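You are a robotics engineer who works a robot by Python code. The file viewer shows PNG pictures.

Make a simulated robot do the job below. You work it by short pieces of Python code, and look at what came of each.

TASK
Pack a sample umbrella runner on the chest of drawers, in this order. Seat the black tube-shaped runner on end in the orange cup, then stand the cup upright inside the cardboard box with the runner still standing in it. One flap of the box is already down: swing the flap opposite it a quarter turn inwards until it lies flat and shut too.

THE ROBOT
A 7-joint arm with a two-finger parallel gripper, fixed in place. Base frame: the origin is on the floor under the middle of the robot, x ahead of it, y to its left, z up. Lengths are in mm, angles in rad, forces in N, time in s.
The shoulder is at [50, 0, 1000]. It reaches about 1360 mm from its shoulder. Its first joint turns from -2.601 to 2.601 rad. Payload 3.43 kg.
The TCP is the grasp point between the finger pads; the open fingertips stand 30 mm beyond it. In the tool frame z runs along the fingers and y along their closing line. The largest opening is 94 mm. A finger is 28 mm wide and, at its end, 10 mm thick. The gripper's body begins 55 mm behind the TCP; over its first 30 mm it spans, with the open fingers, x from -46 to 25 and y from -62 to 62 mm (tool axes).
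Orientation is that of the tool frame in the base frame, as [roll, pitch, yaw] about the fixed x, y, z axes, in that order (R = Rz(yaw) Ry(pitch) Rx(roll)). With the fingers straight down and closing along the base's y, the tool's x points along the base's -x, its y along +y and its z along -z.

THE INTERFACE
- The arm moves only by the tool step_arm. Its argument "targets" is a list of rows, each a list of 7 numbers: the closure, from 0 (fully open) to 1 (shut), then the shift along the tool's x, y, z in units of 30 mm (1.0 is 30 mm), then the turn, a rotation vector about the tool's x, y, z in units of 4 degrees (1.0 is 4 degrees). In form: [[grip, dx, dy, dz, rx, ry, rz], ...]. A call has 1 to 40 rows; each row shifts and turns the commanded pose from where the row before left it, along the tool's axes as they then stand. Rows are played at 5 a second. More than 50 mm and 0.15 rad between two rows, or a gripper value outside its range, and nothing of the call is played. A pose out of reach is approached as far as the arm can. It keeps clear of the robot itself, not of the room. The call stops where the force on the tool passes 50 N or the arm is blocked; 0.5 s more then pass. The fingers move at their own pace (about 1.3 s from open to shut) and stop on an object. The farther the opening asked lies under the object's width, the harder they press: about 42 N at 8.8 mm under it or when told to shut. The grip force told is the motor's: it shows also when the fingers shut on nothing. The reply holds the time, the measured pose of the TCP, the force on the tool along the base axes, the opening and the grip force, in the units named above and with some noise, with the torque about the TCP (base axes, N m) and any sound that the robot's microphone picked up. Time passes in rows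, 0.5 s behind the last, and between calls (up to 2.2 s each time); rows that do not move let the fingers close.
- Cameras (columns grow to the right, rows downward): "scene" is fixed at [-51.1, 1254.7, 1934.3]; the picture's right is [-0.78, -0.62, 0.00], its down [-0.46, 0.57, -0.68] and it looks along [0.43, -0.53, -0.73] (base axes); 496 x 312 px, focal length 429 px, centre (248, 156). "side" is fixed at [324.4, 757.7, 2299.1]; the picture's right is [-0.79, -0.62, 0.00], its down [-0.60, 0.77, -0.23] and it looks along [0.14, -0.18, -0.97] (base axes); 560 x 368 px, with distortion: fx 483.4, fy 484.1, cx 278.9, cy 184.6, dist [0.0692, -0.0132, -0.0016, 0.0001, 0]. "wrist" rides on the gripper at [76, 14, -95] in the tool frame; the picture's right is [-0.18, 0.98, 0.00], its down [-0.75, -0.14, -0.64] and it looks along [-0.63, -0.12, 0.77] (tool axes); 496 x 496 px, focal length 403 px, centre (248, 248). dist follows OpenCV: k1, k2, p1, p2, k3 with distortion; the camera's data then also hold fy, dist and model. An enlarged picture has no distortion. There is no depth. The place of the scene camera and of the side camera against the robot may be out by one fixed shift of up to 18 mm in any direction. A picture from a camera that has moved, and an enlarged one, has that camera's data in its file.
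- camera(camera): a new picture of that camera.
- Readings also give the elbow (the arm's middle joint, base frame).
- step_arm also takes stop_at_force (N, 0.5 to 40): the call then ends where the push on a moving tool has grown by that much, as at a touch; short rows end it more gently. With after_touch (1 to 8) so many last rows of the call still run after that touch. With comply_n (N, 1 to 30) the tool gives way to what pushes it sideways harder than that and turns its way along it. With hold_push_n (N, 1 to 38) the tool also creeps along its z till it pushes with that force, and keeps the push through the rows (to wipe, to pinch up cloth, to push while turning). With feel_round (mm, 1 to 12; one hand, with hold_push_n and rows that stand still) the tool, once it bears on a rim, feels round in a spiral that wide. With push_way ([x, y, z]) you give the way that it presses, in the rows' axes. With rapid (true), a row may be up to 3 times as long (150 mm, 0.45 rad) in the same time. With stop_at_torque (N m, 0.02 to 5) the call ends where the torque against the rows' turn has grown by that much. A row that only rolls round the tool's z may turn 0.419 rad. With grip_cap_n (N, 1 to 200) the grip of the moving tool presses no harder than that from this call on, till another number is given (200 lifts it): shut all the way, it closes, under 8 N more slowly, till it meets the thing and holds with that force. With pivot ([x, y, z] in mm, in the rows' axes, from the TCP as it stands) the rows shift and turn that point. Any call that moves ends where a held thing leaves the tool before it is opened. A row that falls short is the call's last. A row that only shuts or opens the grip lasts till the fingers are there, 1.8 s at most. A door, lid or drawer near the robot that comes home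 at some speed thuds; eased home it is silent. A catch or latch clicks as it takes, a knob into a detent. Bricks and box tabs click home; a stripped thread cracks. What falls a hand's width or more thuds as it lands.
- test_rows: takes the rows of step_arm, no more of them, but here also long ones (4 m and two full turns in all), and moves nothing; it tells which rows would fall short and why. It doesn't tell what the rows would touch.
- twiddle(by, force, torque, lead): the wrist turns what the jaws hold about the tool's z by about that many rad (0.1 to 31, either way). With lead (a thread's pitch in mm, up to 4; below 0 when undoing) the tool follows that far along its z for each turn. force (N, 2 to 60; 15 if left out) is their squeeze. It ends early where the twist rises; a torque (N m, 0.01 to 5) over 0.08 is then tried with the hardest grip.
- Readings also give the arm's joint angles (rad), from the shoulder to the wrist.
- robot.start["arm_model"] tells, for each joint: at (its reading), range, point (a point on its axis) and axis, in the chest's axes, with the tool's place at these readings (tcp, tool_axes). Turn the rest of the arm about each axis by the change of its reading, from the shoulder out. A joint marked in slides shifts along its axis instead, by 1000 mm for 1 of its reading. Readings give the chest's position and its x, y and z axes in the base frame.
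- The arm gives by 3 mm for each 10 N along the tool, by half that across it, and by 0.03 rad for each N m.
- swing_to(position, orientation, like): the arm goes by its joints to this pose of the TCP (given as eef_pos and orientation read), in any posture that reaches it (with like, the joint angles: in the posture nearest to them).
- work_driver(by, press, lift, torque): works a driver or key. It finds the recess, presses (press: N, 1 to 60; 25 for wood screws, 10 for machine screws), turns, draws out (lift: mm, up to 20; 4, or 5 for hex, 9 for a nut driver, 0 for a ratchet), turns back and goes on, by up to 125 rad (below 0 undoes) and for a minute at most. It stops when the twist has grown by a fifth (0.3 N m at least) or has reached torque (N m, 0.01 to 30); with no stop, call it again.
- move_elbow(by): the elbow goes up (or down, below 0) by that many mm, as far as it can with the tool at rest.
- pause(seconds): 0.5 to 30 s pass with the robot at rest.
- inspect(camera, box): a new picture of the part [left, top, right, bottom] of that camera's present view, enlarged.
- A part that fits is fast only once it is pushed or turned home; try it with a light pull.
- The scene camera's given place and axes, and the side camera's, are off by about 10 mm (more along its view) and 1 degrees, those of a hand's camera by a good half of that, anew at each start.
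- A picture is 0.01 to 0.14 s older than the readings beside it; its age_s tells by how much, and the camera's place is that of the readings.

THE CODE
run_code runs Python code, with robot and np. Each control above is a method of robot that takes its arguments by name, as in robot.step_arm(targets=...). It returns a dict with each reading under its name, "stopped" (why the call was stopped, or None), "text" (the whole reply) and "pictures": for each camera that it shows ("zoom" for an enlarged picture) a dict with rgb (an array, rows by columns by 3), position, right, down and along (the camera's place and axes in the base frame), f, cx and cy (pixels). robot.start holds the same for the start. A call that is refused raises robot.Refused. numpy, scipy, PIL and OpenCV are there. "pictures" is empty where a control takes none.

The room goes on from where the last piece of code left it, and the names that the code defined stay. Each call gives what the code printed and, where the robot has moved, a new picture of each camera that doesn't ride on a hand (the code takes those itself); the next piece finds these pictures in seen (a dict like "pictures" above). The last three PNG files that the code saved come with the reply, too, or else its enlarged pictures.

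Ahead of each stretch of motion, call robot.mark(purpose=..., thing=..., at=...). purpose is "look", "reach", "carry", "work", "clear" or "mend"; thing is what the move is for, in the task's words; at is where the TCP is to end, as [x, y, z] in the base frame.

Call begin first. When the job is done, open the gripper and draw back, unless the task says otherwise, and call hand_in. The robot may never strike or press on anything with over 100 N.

Request:
begin()

```text
The code runs in /workdir/runs/start0.
time: 0.0
eef_pos: [902.6, 402.6, 1188.1]
orientation: [-3.141, -0.001, 3.141]
force: [-0.2, 0.4, -0.4]
wrist_torque: [0.0, -0.04, 0.0]
opening: 94.1
gripper_force: 0.1
joint angles: [-0.442, 1.962, 0.232, 0.288, 0.0, -1.962, 0.442]
elbow: [817.8, 363.5, 1350.9]
chest position: [0.0, -0.7, 1000.3]
chest axes: [[1.0, 0.0, 0.0], [0.0, 1.0, 0.0], [0.0, 0.0, 1.0]]
at 0 s; pictures: scene, side
```

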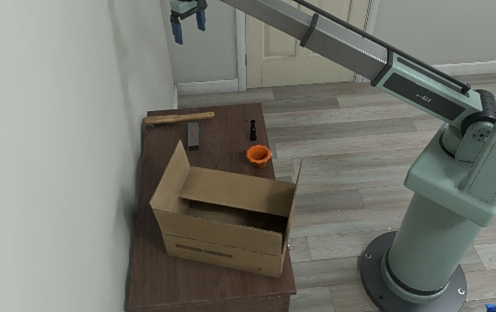

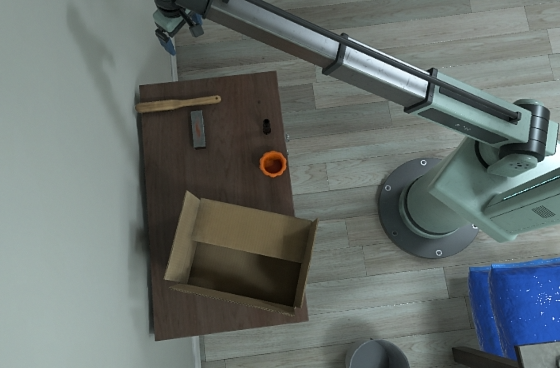

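```python
from PIL import Image
import pprint
print(robot.start.keys())
pprint.pprint(robot.start['arm_model'])
for k,v in robot.start['pictures'].items():
    print(k,{a:b for a,b in v.items() if a!='rgb'})
def save(p,name,scale=1):
    im=Image.fromarray(np.asarray(p['rgb']).astype(np.uint8))
    if scale!=1: im=im.resize((int(im.width*scale),int(im.height*scale)),Image.LANCZOS)
    im.save(name)
z1=robot.inspect(camera='scene',box=[120,90,330,300])['pictures']['zoom']
z2=robot.inspect(camera='side',box=[130,160,340,340])['pictures']['zoom']
w=robot.camera(camera='wrist')
print(w['pictures'].keys())
w=w['pictures']['wrist']
save(z1,'a.png');save(z2,'b.png');save(w,'c.png')
for v in (z1,z2,w): print(v['rgb'].shape,{a:b for a,b in v.items() if a!='rgb'})
```

```text
dict_keys(['stopped', 'text', 'time', 'eef_pos', 'orientation', 'force', 'wrist_torque', 'opening', 'gripper_force', 'joint angles', 'elbow', 'chest position', 'chest axes', 'pictures', 'arm_model'])
{'at': [-0.44157, 1.96175, 0.23178, 0.28746, 0.0, -1.96175, 0.44174],
 'axis': [[0.0, 0.0, -1.0],
          [0.4274, -0.904, 0.0],
          [0.8358, 0.3952, 0.3811],
          [0.8358, 0.3952, 0.3811],
          [0.8358, 0.3952, 0.3811],
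          [0.4274, -0.9041, 0.0001],
          [0.0, -0.0001, -1.0]],
 'point': [[50.0, 0.0, -130.0],
           [50.0, 0.0, 0.0],
           [561.4, 241.8, 233.2],
           [818.4, 363.3, 350.3],
           [818.4, 363.3, 350.3],
           [902.0, 402.8, 388.5],
           [902.0, 402.8, 323.5]],
 'range': [[-2.56563, 2.56563],
           [0.66323, 2.40855],
           [0.0, 0.33161],
           [0.0, 0.33161],
           [-2.86234, 2.86234],
           [-2.00713, 2.00713],
           [-3.00197, 3.00197]],
 'slides': [False, False, True, True, False, False, False],
 'tcp': [902.0, 402.8, 188.5],
 'tool_axes': [[-1.0, 0.0001, 0.0],
               [0.0001, 1.0, -0.0001],
               [0.0, -0.0001, -1.0]]}
scene {'position': array([ -51.1, 1254.7, 1934.3]), 'right': array([-0.7806, -0.625 ,  0.    ]), 'down': array([-0.4581,  0.5722, -0.6802]), 'along': array([ 0.4252, -0.531 , -0.733 ]), 'f': 428.6, 'cx': 248.0, 'cy': 156.0, 'age_s': 0.075}
wrist {'position': array([ 827.2,  418.3, 1282.2]), 'right': array([1.854e-01, 9.827e-01, 2.000e-04]), 'down': array([ 0.7534, -0.1423,  0.642 ]), 'along': array([ 0.6309, -0.1189, -0.7667]), 'f': 403.4, 'cx': 248.0, 'cy': 248.0, 'age_s': 0.021}
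side {'position': array([ 324.4,  757.7, 2299.1]), 'right': array([-0.7862, -0.6179,  0.    ]), 'down': array([-0.6013,  0.765 , -0.2307]), 'along': array([ 0.1425, -0.1814, -0.973 ]), 'f': 483.4, 'cx': 278.9, 'cy': 184.6, 'fy': 484.1, 'dist': array([ 0.0692, -0.0132, -0.0016,  0.0001,  0.    ]), 'model': 'radial', 'age_s': 0.088}
dict_keys(['wrist'])
(312, 496, 3) {'position': array([ -51.1, 1254.7, 1934.3]), 'right': array([-0.7806, -0.625 ,  0.    ]), 'down': array([-0.4581,  0.5722, -0.6802]), 'along': array([ 0.4252, -0.531 , -0.733 ]), 'f': 636.8, 'cx': 282.2, 'cy': 98.1, 'age_s': 0.075}
(369, 560, 3) {'position': array([ 324.4,  757.7, 2299.1]), 'right': array([-0.7862, -0.6179,  0.    ]), 'down': array([-0.6013,  0.765 , -0.2307]), 'along': array([ 0.1425, -0.1814, -0.973 ]), 'f': 997.9, 'cx': 369.6, 'cy': 50.6, 'age_s': 0.088}
(496, 496, 3) {'position': array([ 827.2,  418.3, 1282.2]), 'right': array([1.854e-01, 9.827e-01, 2.000e-04]), 'down': array([ 0.7534, -0.1423,  0.642 ]), 'along': array([ 0.6309, -0.1189, -0.7667]), 'f': 403.4, 'cx': 248.0, 'cy': 248.0, 'age_s': 0.021}
at 0 s; pictures: a.png, b.png, c.png
```

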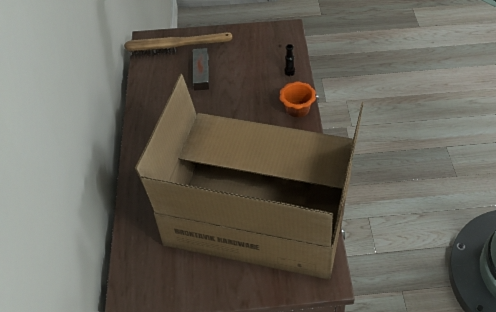

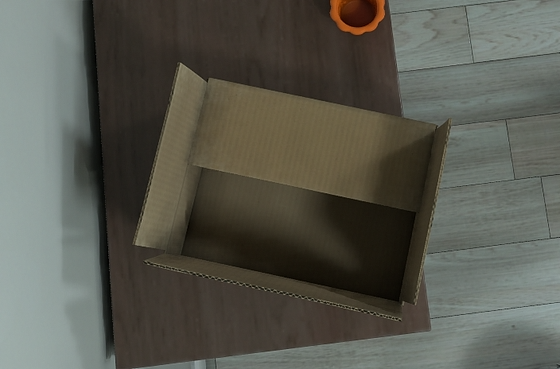

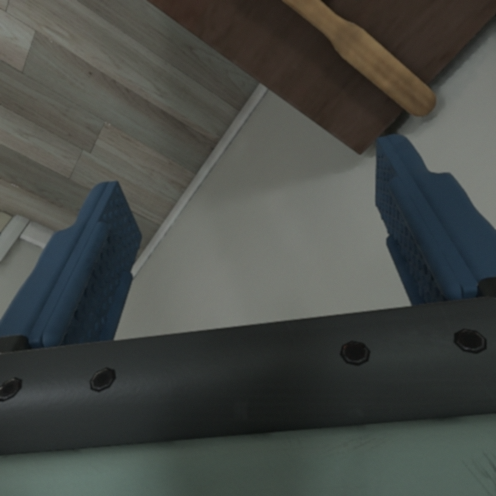

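```python
def zoom(cam,box,name=None,scale=1):
    p=robot.inspect(camera=cam,box=list(box))['pictures']['zoom']
    if name: save(p,name,scale)
    return p
def ray(p,u,v):
    fx=p['f'];fy=p.get('fy',fx)
    x=(u-p['cx'])/fx;y=(v-p['cy'])/fy
    if p.get('dist') is not None:
        import cv2
        K=np.array([[fx,0,p['cx']],[0,fy,p['cy']],[0,0,1.]])
        x,y=cv2.undistortPoints(np.array([[[u,v]]],float),K,np.array(p['dist'],float))[0,0]
    d=np.array(p['along'])+x*np.array(p['right'])+y*np.array(p['down'])
    return np.array(p['position'],float),d/np.linalg.norm(d)
def atz(p,u,v,z):
    o,d=ray(p,u,v);return o+d*(z-o[2])/d[2]
def tri(*obs):
    A=np.zeros((3,3));b=np.zeros(3);R=[]
    for p,u,v in obs:
        o,d=ray(p,u,v);M=np.eye(3)-np.outer(d,d);A+=M;b+=M@o;R.append((o,M))
    X=np.linalg.solve(A,b)
    return X,[float(np.linalg.norm(M@(X-o))) for o,M in R]
def proj(p,X):
    d=np.array(X,float)-np.array(p['position']);z=d@np.array(p['along'])
    return np.array([p['cx']+p['f']*(d@np.array(p['right']))/z,p['cy']+p.get('fy',p['f'])*(d@np.array(p['down']))/z])
np.set_printoptions(precision=1,suppress=True)
s1=zoom('scene',[215,115,301,172],'a.png',2)
d1=zoom('side',[222,112,322,184],'b.png',2)
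for v in (s1,d1): print(v['rgb'].shape,v['f'],v['cx'],v['cy'])
```

```text
(312, 496, 3) 2346.1 193.3 224.4
(369, 560, 3) 2485.9 315.4 371.9
at 0 s; pictures: a.png, b.png
```

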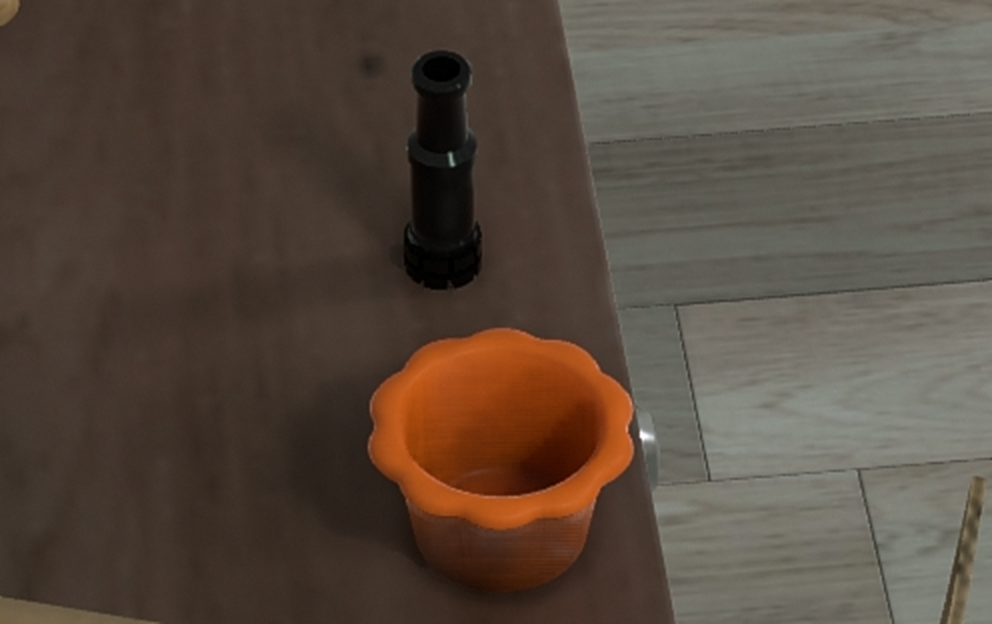

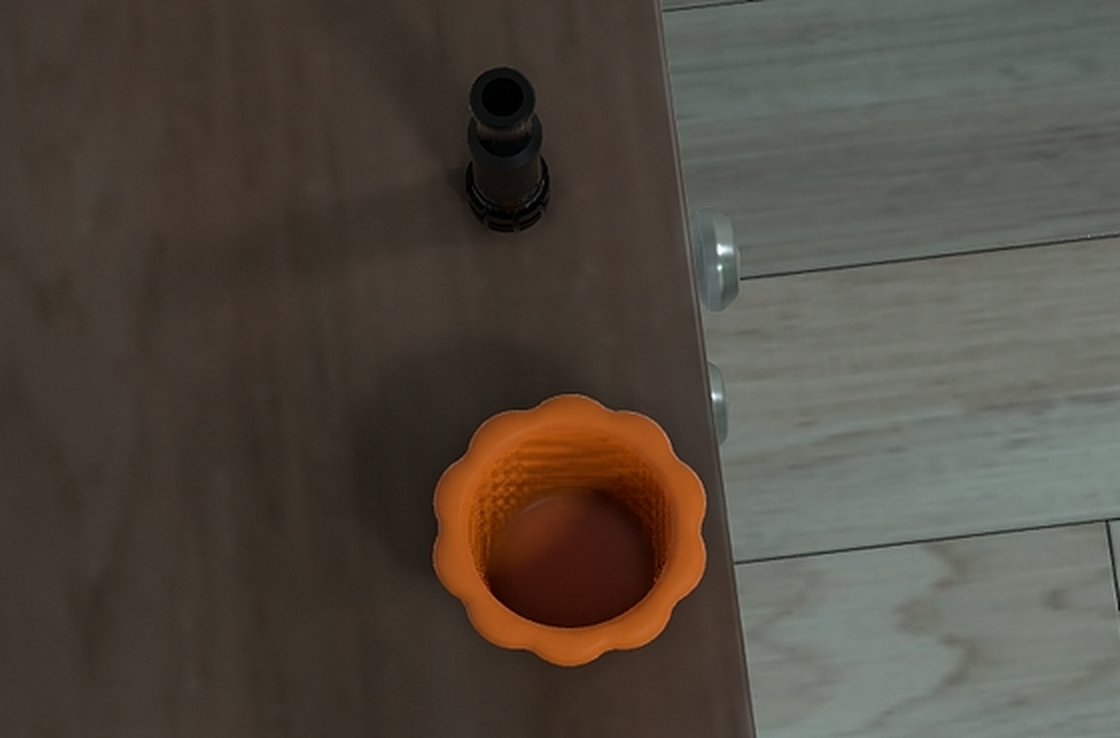

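```python
def P(p,u,v,s=2): return (p,(u+0.5)/s-0.5,(v+0.5)/s-0.5)
print('runner top',tri(P(s1,441,69),P(d1,502,97)))
print('runner base',tri(P(s1,443,263),P(d1,508,192)))
print('cup top',tri(P(s1,502,423),P(d1,570,528)))
s2=zoom('scene',[140,130,310,290],'a.png',2.5)
d2=zoom('side',[155,180,330,325],'b.png',2.5)
s3=zoom('scene',[120,90,310,312],'c.png',2.5)
```

```text
runner top (array([675.6, 346.3, 869.9]), [17.50343634479464, 17.50343634479439])
runner base (array([677.1, 343.5, 775.4]), [18.485142025190044, 18.48514202519004])
cup top (array([582.2, 432. , 830. ]), [17.291930687894457, 17.291930687894265])
at 0 s; pictures: a.png, b.png, c.png
```

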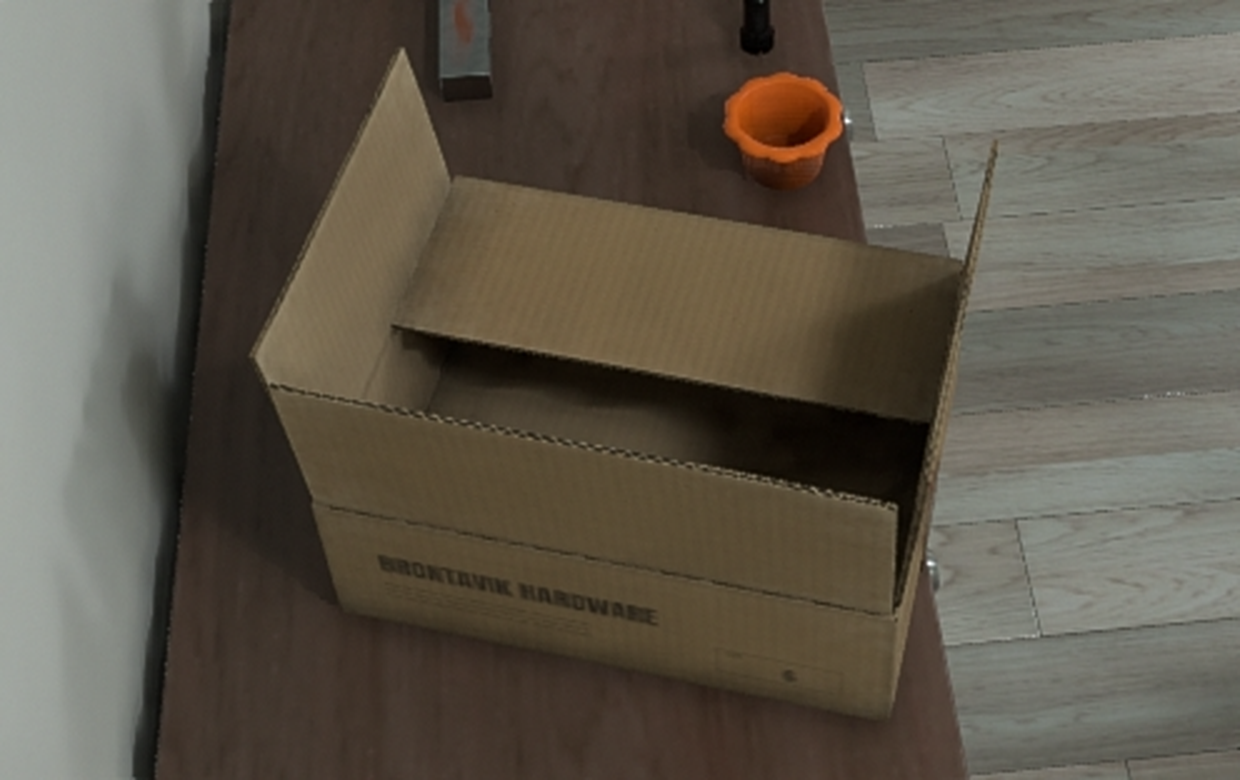

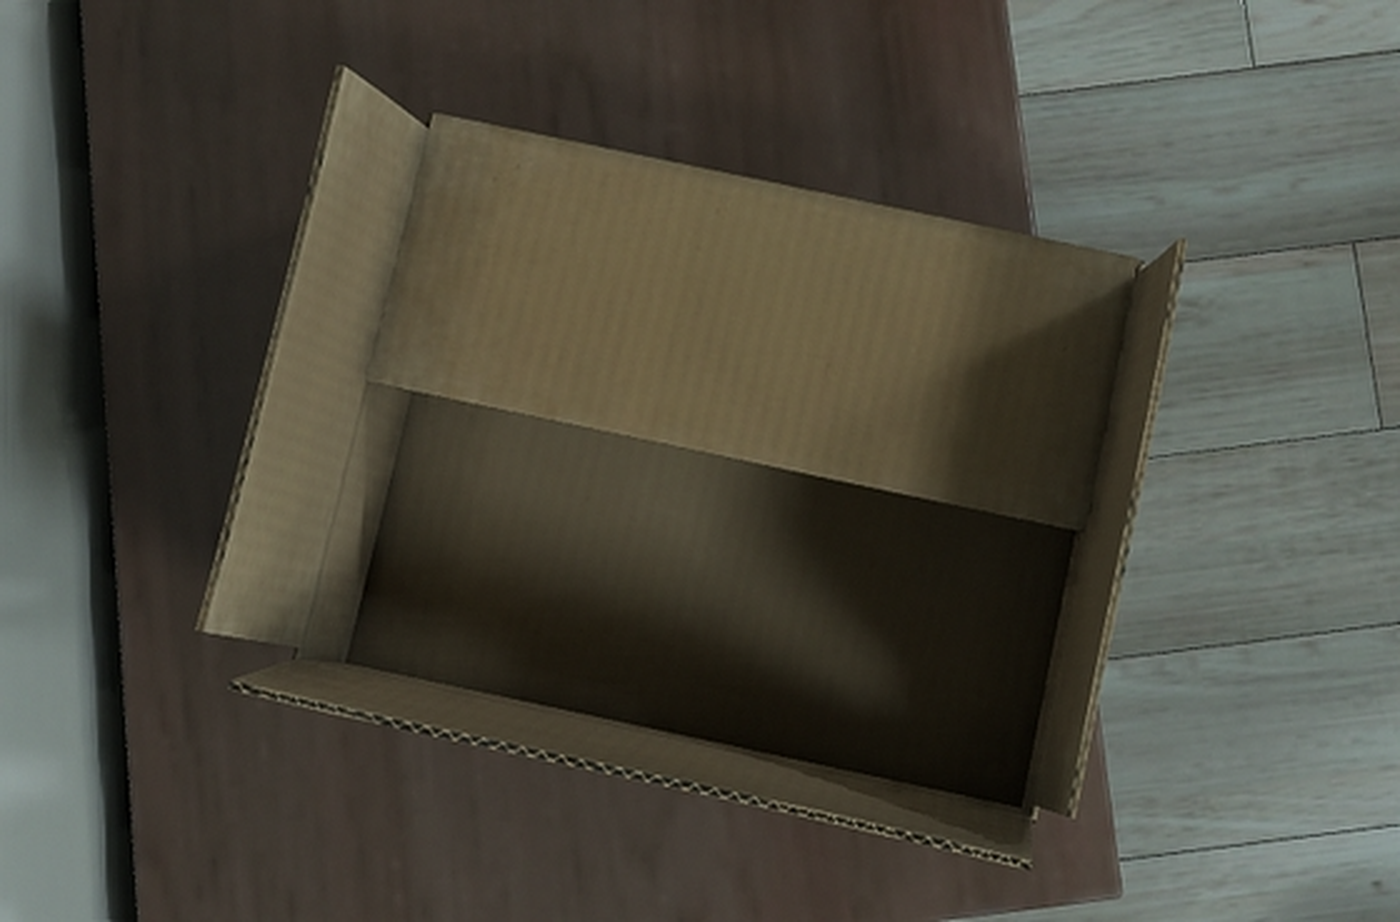

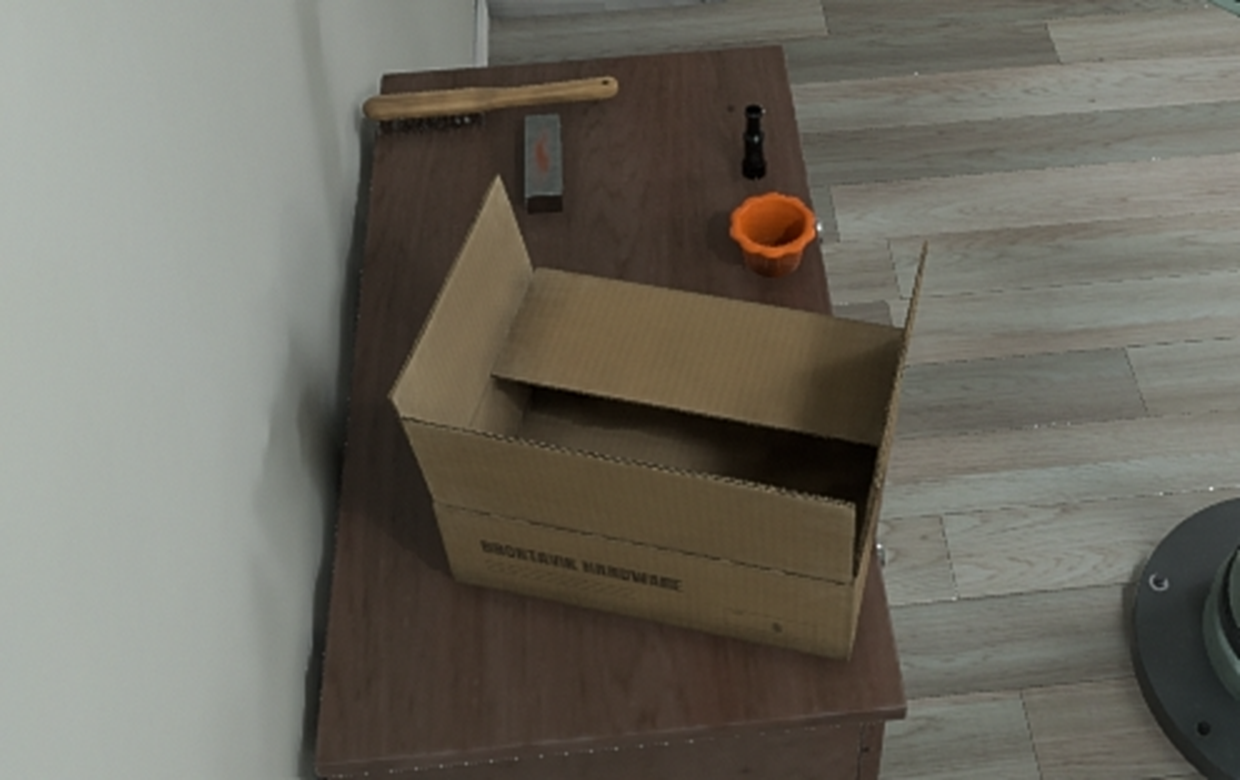

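```python
sg0=zoom('scene',[150,0,232,52],'a.png',2)
dg0=zoom('side',[135,0,227,61],'b.png',2)
```

```text
at 0 s; pictures: a.png, b.png
```

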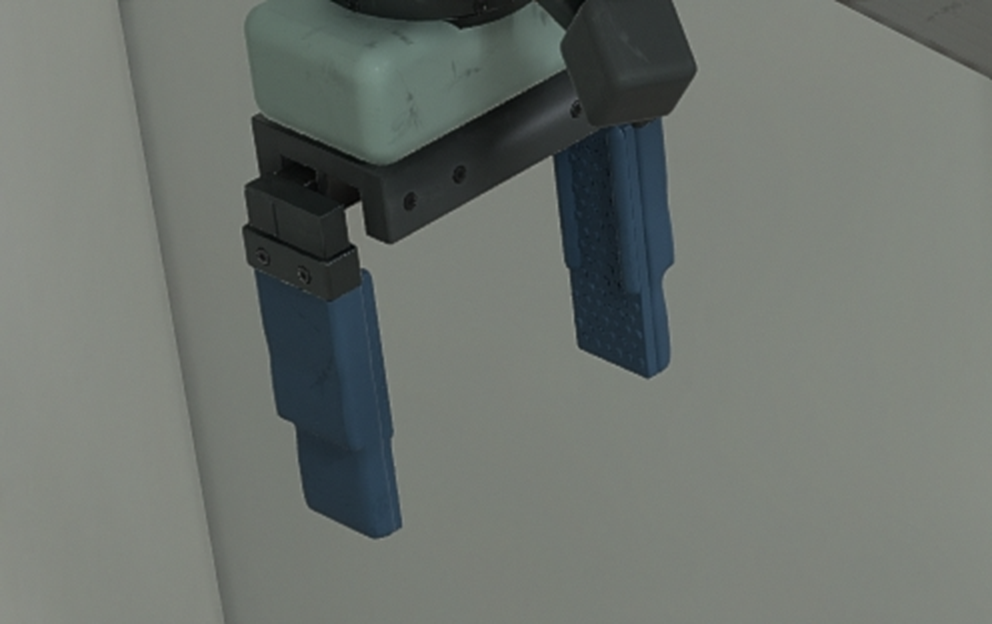

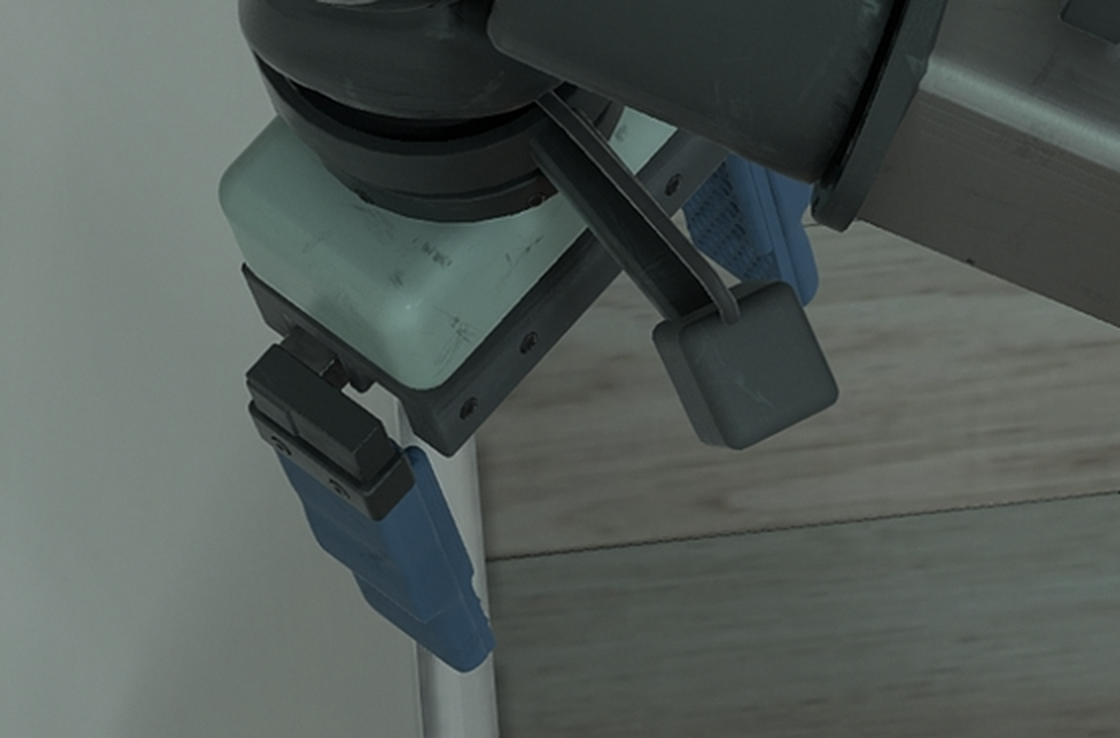

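```python
sb0=zoom('scene',[340,215,490,312],'a.png',2)
db0=zoom('side',[355,145,515,270],'b.png',2)
```

```text
at 0 s; pictures: a.png, b.png
```

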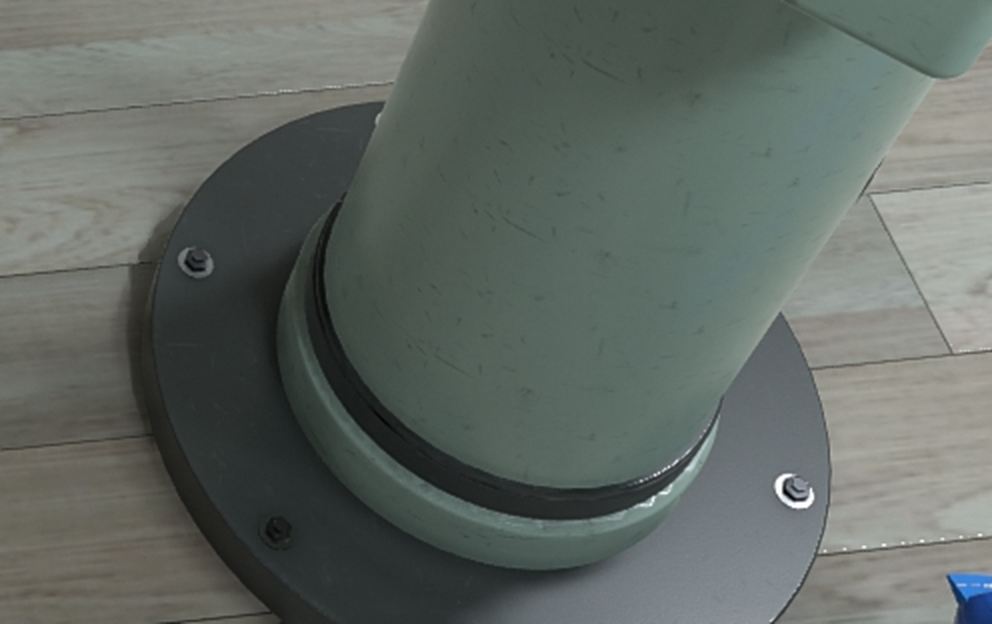

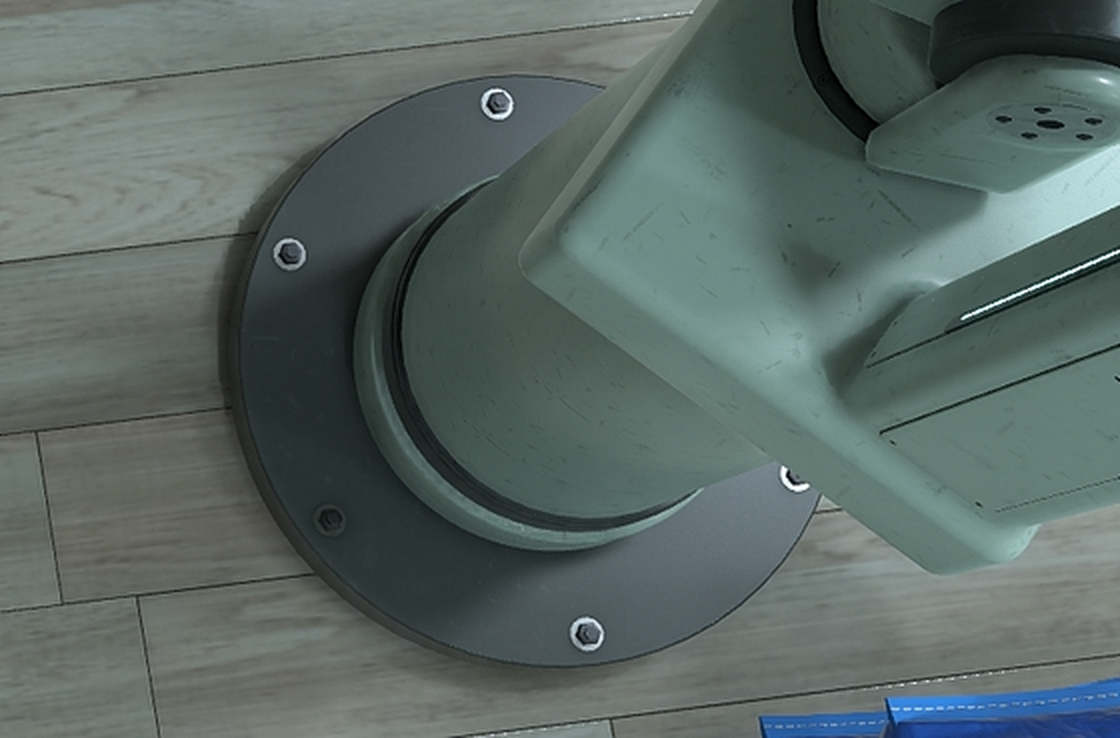

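```python
sf0=zoom('scene',[135,90,275,178],'a.png',2.5)
df0=zoom('side',[125,60,295,170],'b.png',2.5)
save(w,'c.png',2)
```

```text
at 0 s; pictures: a.png, b.png, c.png
```

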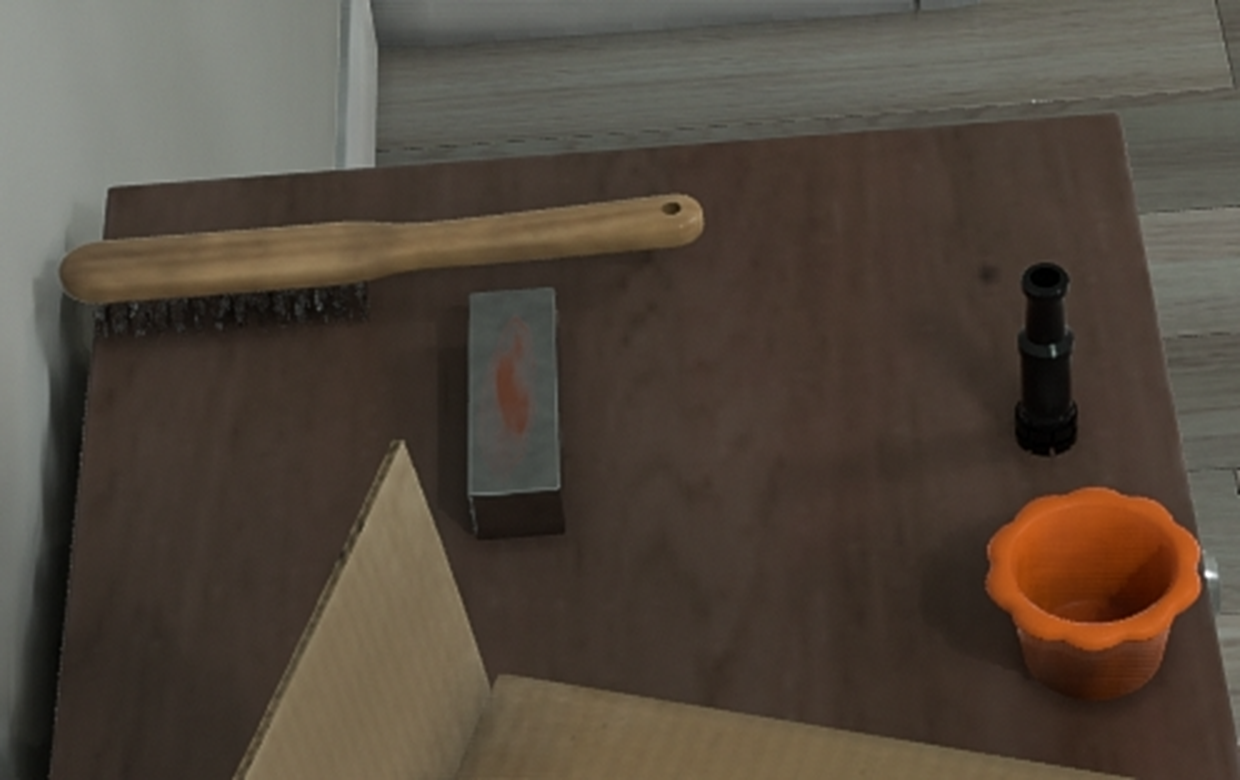

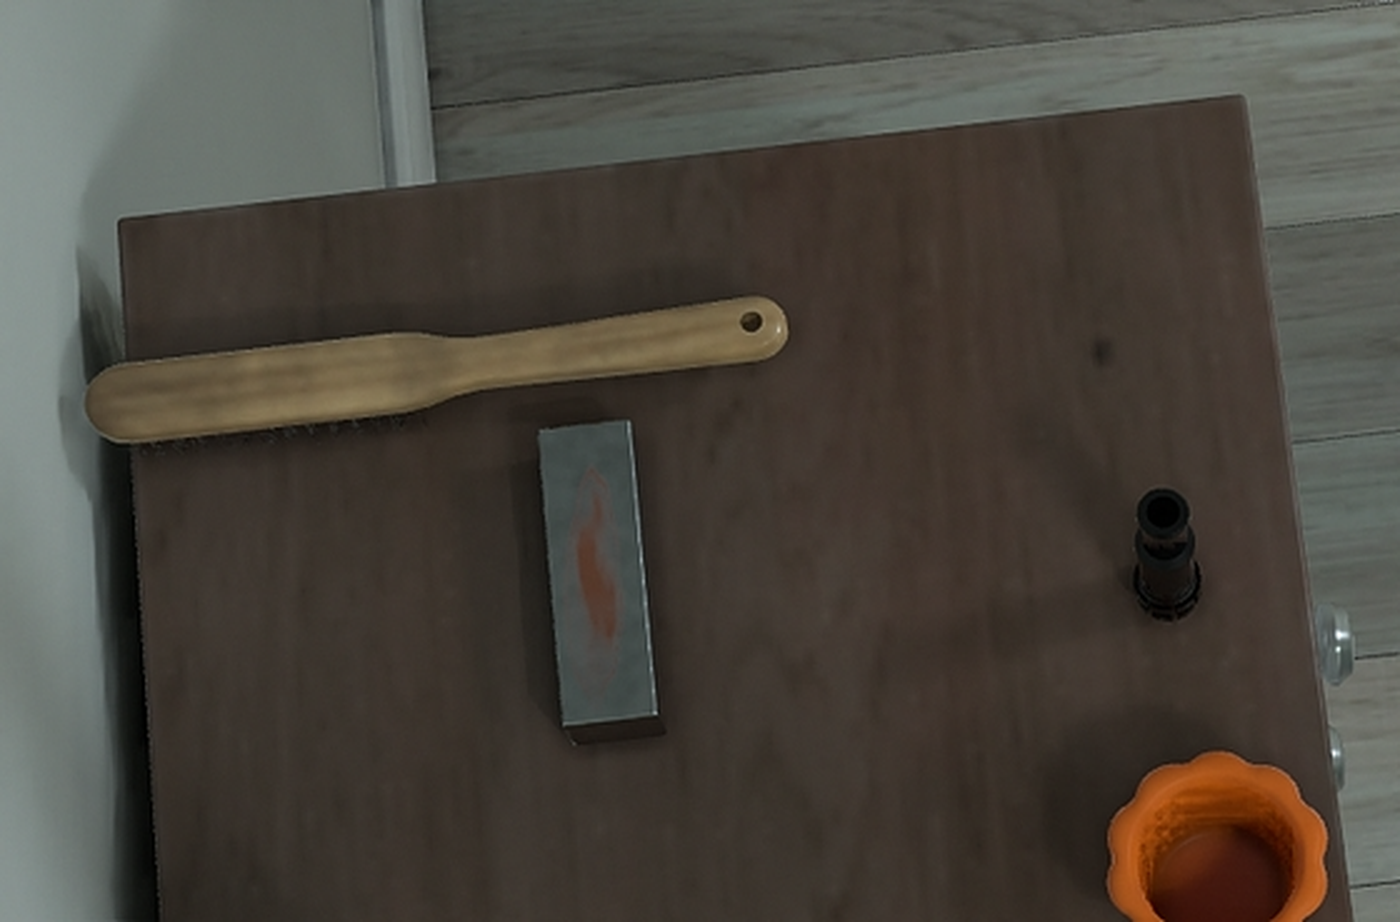

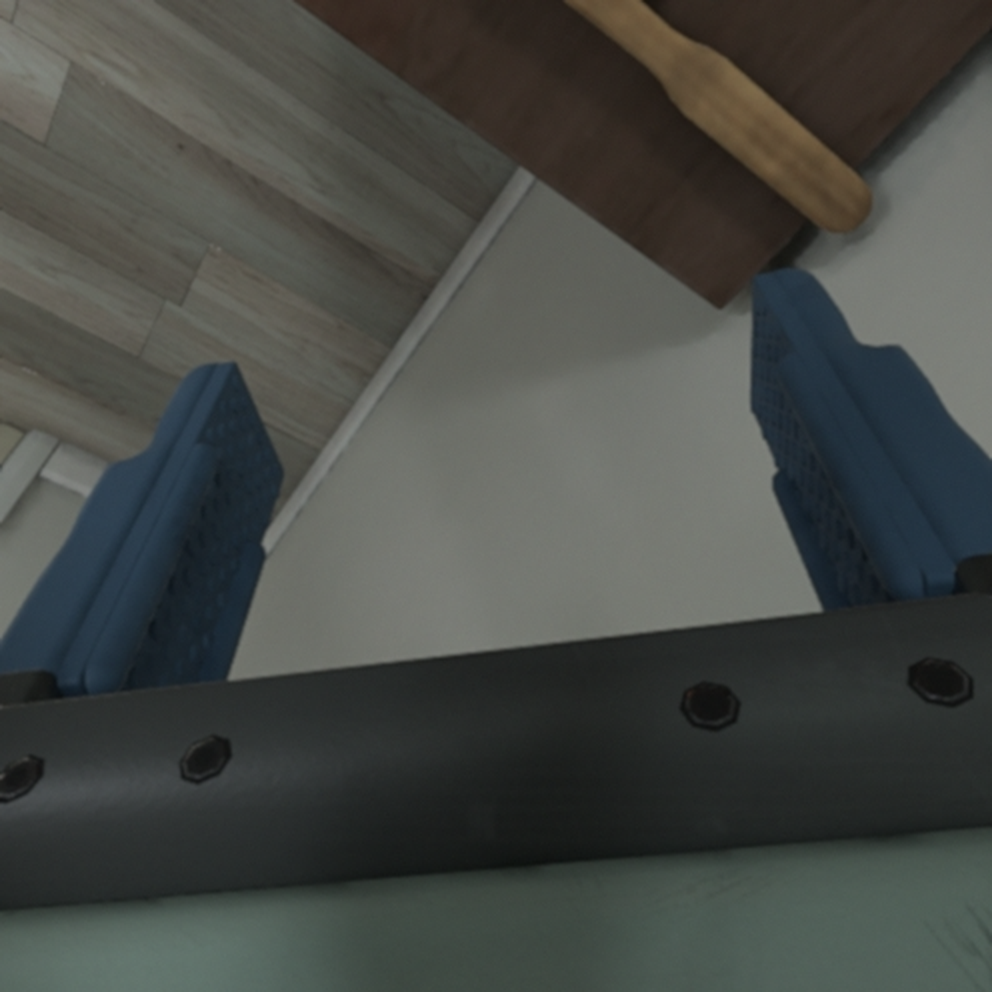

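```python
from scipy.spatial.transform import Rotation as Rot
from scipy.optimize import least_squares
def pose(r): return np.array(r['eef_pos'],float),Rot.from_euler('xyz',r['orientation']).as_matrix()
T0=(np.array([902.2,402.7,1188.3]),Rot.from_euler('xyz',[np.pi,0,np.pi]).as_matrix())
for p in (z1,s1,s2,s3,sg0,sb0,sf0): p['cam']='scene'
for p in (z2,d1,d2,dg0,db0,df0): p['cam']='side'
w['cam']='wrist'
par={}   # name -> (init, sigma or None)
for c,(sp,sr) in dict(scene=(15,1),side=(15,1),wrist=(5,.6)).items():
    for i in range(3): par[f'{c}t{i}']=[0.,sp]; par[f'{c}r{i}']=[0.,sr]
def corr(p,V=None):
    V=V or VAL;c=p['cam']
    A=np.array([p['right'],p['down'],p['along']]).T
    q=dict(p)
    q['position']=np.array(p['position'])+A@np.array([V[f'{c}t{i}'] for i in range(3)])
    A2=A@Rot.from_rotvec(np.radians([V[f'{c}r{i}'] for i in range(3)])).as_matrix()
    q['right'],q['down'],q['along']=A2.T
    return q
PT={};OBS={}
def addp(name,fn,*obs,sig=1.0):
    PT[name]=fn;OBS[name]=[(o,sig) for o in obs]
def free(name,*obs,z=None,sig=1.0):
    X=tri(*obs)[0] if len(obs)>1 else atz(*obs[0],par[z][0])
    par[name+'x']=[X[0],None];par[name+'y']=[X[1],None]
    if z is None: par[name+'z']=[X[2],None];z=name+'z'
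    addp(name,lambda V,n=name,z=z:np.array([V[n+'x'],V[n+'y'],V[z]]),*obs,sig=sig)
Q=lambda p,u,v:P(p,u,v,2.5)
par['zt']=[775,None];par['zf']=[0,.5];par['zs']=[800,None]
free('TC1',Q(sf0,108,187),Q(df0,119,220),P(w,721,309),z='zt')
free('TC2',Q(sf0,1117,113),Q(df0,1244,95),z='zt')
free('knot',Q(sf0,988,273),Q(df0,1102,351),z='zt')
free('TC3',Q(s3,905,710),Q(d2,1121,893),z='zt')
free('hole',Q(sf0,671,208),Q(df0,751,321))
free('st1',Q(sf0,470,293),Q(df0,539,430),z='zs')
free('st2',Q(sf0,554,288),Q(df0,630,420),z='zs')
free('st3',Q(sf0,560,489),Q(df0,657,714),z='zs')
free('st4',Q(sf0,470,495),Q(df0,563,726),z='zs')
free('rt',P(s1,441,69),P(d1,502,97))
free('fA',Q(s2,402,47),Q(d2,342,66))
free('fB',Q(s2,253,355),Q(d2,200,630))
free('fC',Q(s2,270,385),Q(d2,232,685))
free('fD',Q(s2,896,505),Q(d2,1030,865))
free('fE',Q(s2,996,141),Q(d2,1183,240))
free('hA',Q(s2,455,177),Q(d2,434,113))
free('hB',Q(s2,963,261),Q(d2,1140,259))
free('eA',Q(s2,392,324),Q(d2,369,379))
par['bx']=[0,3];par['by']=[0,1];par['bz']=[25,None];par['br']=[230,None];par['ba']=[30,None]
par['bx']=[0,None]
def bolt(k): return lambda V:np.array([V['bx']+V['br']*np.cos(np.radians(V['ba']+60*k)),V['by']+V['br']*np.sin(np.radians(V['ba']+60*k)),V['bz']])
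addp('B0',bolt(-1),P(db0,497,104))
addp('B1',bolt(0),P(sb0,196,263),P(db0,289,254))
addp('B2',bolt(1),P(sb0,275,532),P(db0,329,520))
addp('B3',bolt(2),P(db0,586,634))
addp('B4',bolt(3),P(sb0,795,491),P(db0,796,474))
par['gx']=[22,None];par['gz']=[-63,None];par['ga']=[42,None];par['gb']=[25,None];par['fw']=[13,2];par['fz']=[30,.7];par['fy']=[47,.7]
def tool(T,fn): return lambda V:T[0]+T[1]@np.array(fn(V))
G={'G1':lambda V:[V['gx'],V['ga'],V['gz']],'G2':lambda V:[V['gx'],V['gb'],V['gz']],'G3':lambda V:[V['gx'],-V['gb'],V['gz']],'G4':lambda V:[V['gx'],-V['ga'],V['gz']]}
def tip(sx,sy): return lambda V:[sx*V['fw'],sy*V['fy'],V['fz']]
addp('G1',tool(T0,G['G1']),P(sg0,410,201),P(dg0,467,408),P(w,940,681))
addp('G2',tool(T0,G['G2']),P(sg0,459,174),P(dg0,529,342),P(w,710,705))
addp('G3',tool(T0,G['G3']),P(sg0,576,108),P(dg0,673,185),P(w,205,758))
addp('G4',tool(T0,G['G4']),P(w,17,778))
addp('t+-',tool(T0,tip(1,-1)),P(sg0,648,378),P(w,234,363))
addp('t--',tool(T0,tip(-1,-1)),P(sg0,579,347),P(w,283,470))
addp('t++',tool(T0,tip(1,1)),P(sg0,402,526),P(w,753,276),P(dg0,495,645))
addp('t-+',tool(T0,tip(-1,1)),P(w,751,408))
def solve(verbose=True):
    global VAL,SD
    names=list(par)
    def res(x,rep=False):
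        V=dict(zip(names,x));r=[];cache={};out={}
        for n,fn in PT.items():
            X=fn(V)
            for (p,u,v),sg in OBS[n]:
                if id(p) not in cache: cache[id(p)]=corr(p,V)
                q=cache[id(p)]
                dist=np.linalg.norm(X-q['position'])
                e=(proj(q,X)-[u,v])*dist/q['f']   # mm
                s=np.hypot(0.7*dist/q['f'],0.4)*sg
                r+=list(e/s);out.setdefault(n,[]).append(round(float(np.linalg.norm(e)),1))
        for n in names:
            if par[n][1]: r.append((V[n]-par[n][0])/par[n][1])
        return out if rep else np.array(r)
    x0=[ (VAL.get(n,par[n][0]) if 'VAL' in globals() else par[n][0]) for n in names]
    S=least_squares(res,x0,loss='soft_l1',f_scale=2)
    VAL=dict(zip(names,S.x));SD=dict(zip(names,np.sqrt(np.diag(np.linalg.pinv(S.jac.T@S.jac)))))
    if verbose:
        rep=res(S.x,True)
        for n in PT: print(n,PT[n](VAL),rep[n])
        print({n:(round(float(VAL[n]),2),round(float(SD[n]),2)) for n in names if n[:-1] not in PT or n[:-1]=='rt'})
solve()
```

```text
TC1 [1079.7  516.8  817.6] [0.4, 0.3, 0.2]
TC2 [763.3 199.7 817.6] [0.5, 0.4]
knot [740.  319.2 817.6] [0.7, 0.4]
TC3 [199.4 763.3 817.6] [1.2, 0.4]
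hole [841.1 405.3 858.8] [0.0, 0.0]
st1 [881.4 486.4 845.1] [0.2, 0.1]
st2 [856.5 461.9 845.1] [0.2, 0.1]
st3 [772.4 545.7 845.1] [0.4, 0.3]
st4 [797.5 570.9 845.1] [0.4, 0.3]
rt [657.7 381.4 905.7] [0.1, 0.0]
fA [ 667.2  699.5 1054.8] [0.5, 0.3]
fB [ 563.5  906.3 1056.5] [0.4, 0.3]
fC [ 539.6  914.4 1059.9] [0.4, 0.3]
fD [ 252.9  775.9 1062.6] [0.4, 0.3]
fE [ 353.2  544.8 1055.5] [0.1, 0.0]
hA [654.4 685.  937.3] [0.7, 0.4]
hB [366.6 543.1 939.3] [0.7, 0.4]
eA [599.5 793.2 940.3] [0.2, 0.1]
B0 [ 146.2 -155.7   47. ] [0.6]
B1 [206.7  51.   47. ] [1.0, 0.1]
B2 [ 57.9 206.8  47. ] [1.3, 0.2]
B3 [-151.4  155.8   47. ] [0.3]
B4 [-211.9  -50.9   47. ] [1.4, 0.4]
G1 [ 878.1  442.1 1252.3] [0.2, 0.3, 0.1]
G2 [ 878.1  424.3 1252.3] [0.0, 0.2, 0.1]
G3 [ 878.1  381.1 1252.3] [0.2, 0.1, 0.1]
G4 [ 878.1  363.3 1252.3] [0.1]
t+- [ 888.7  354.8 1158.2] [0.2, 0.4]
t-- [ 915.7  354.8 1158.2] [0.3, 0.5]
t++ [ 888.7  450.6 1158.2] [0.2, 0.1, 0.4]
t-+ [ 915.7  450.6 1158.2] [0.8]
{'scenet0': (3.09, 5.54), 'scener0': (0.47, 0.18), 'scenet1': (8.59, 5.55), 'scener1': (-1.06, 0.23), 'scenet2': (26.66, 11.08), 'scener2': (-0.05, 0.17), 'sidet0': (1.52, 5.29), 'sider0': (-0.65, 0.19), 'sidet1': (7.51, 4.9), 'sider1': (0.27, 0.22), 'sidet2': (2.87, 9.72), 'sider2': (0.04, 0.19), 'wristt0': (-2.4, 0.45), 'wristr0': (0.35, 0.26), 'wristt1': (1.91, 0.85), 'wristr1': (0.34, 0.19), 'wristt2': (-10.81, 1.49), 'wristr2': (-0.42, 0.21), 'zt': (817.57, 2.85), 'zf': (0.0, 0.5), 'zs': (845.12, 2.6), 'rtx': (657.72, 2.35), 'rty': (381.36, 1.13), 'rtz': (905.74, 2.61), 'bx': (-2.61, 8.58), 'by': (0.05, 0.99), 'bz': (46.98, 9.85), 'br': (215.41, 1.54), 'ba': (13.68, 0.23), 'gx': (24.11, 0.68), 'gz': (-63.99, 1.13), 'ga': (39.36, 0.46), 'gb': (21.56, 0.28), 'fw': (13.45, 0.27), 'fz': (30.08, 0.7), 'fy': (47.93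, 0.43)}
at 0 s; pictures: none, as the robot has not moved
```

```python
sa0=zoom('scene',[160,0,420,130],'a.png',2.5)
da0=zoom('side',[140,0,400,130],'b.png',2.5)
da1=zoom('side',[330,30,560,250],'c.png',2.5)
```

```text
at 0 s; pictures: a.png, b.png, c.png
```

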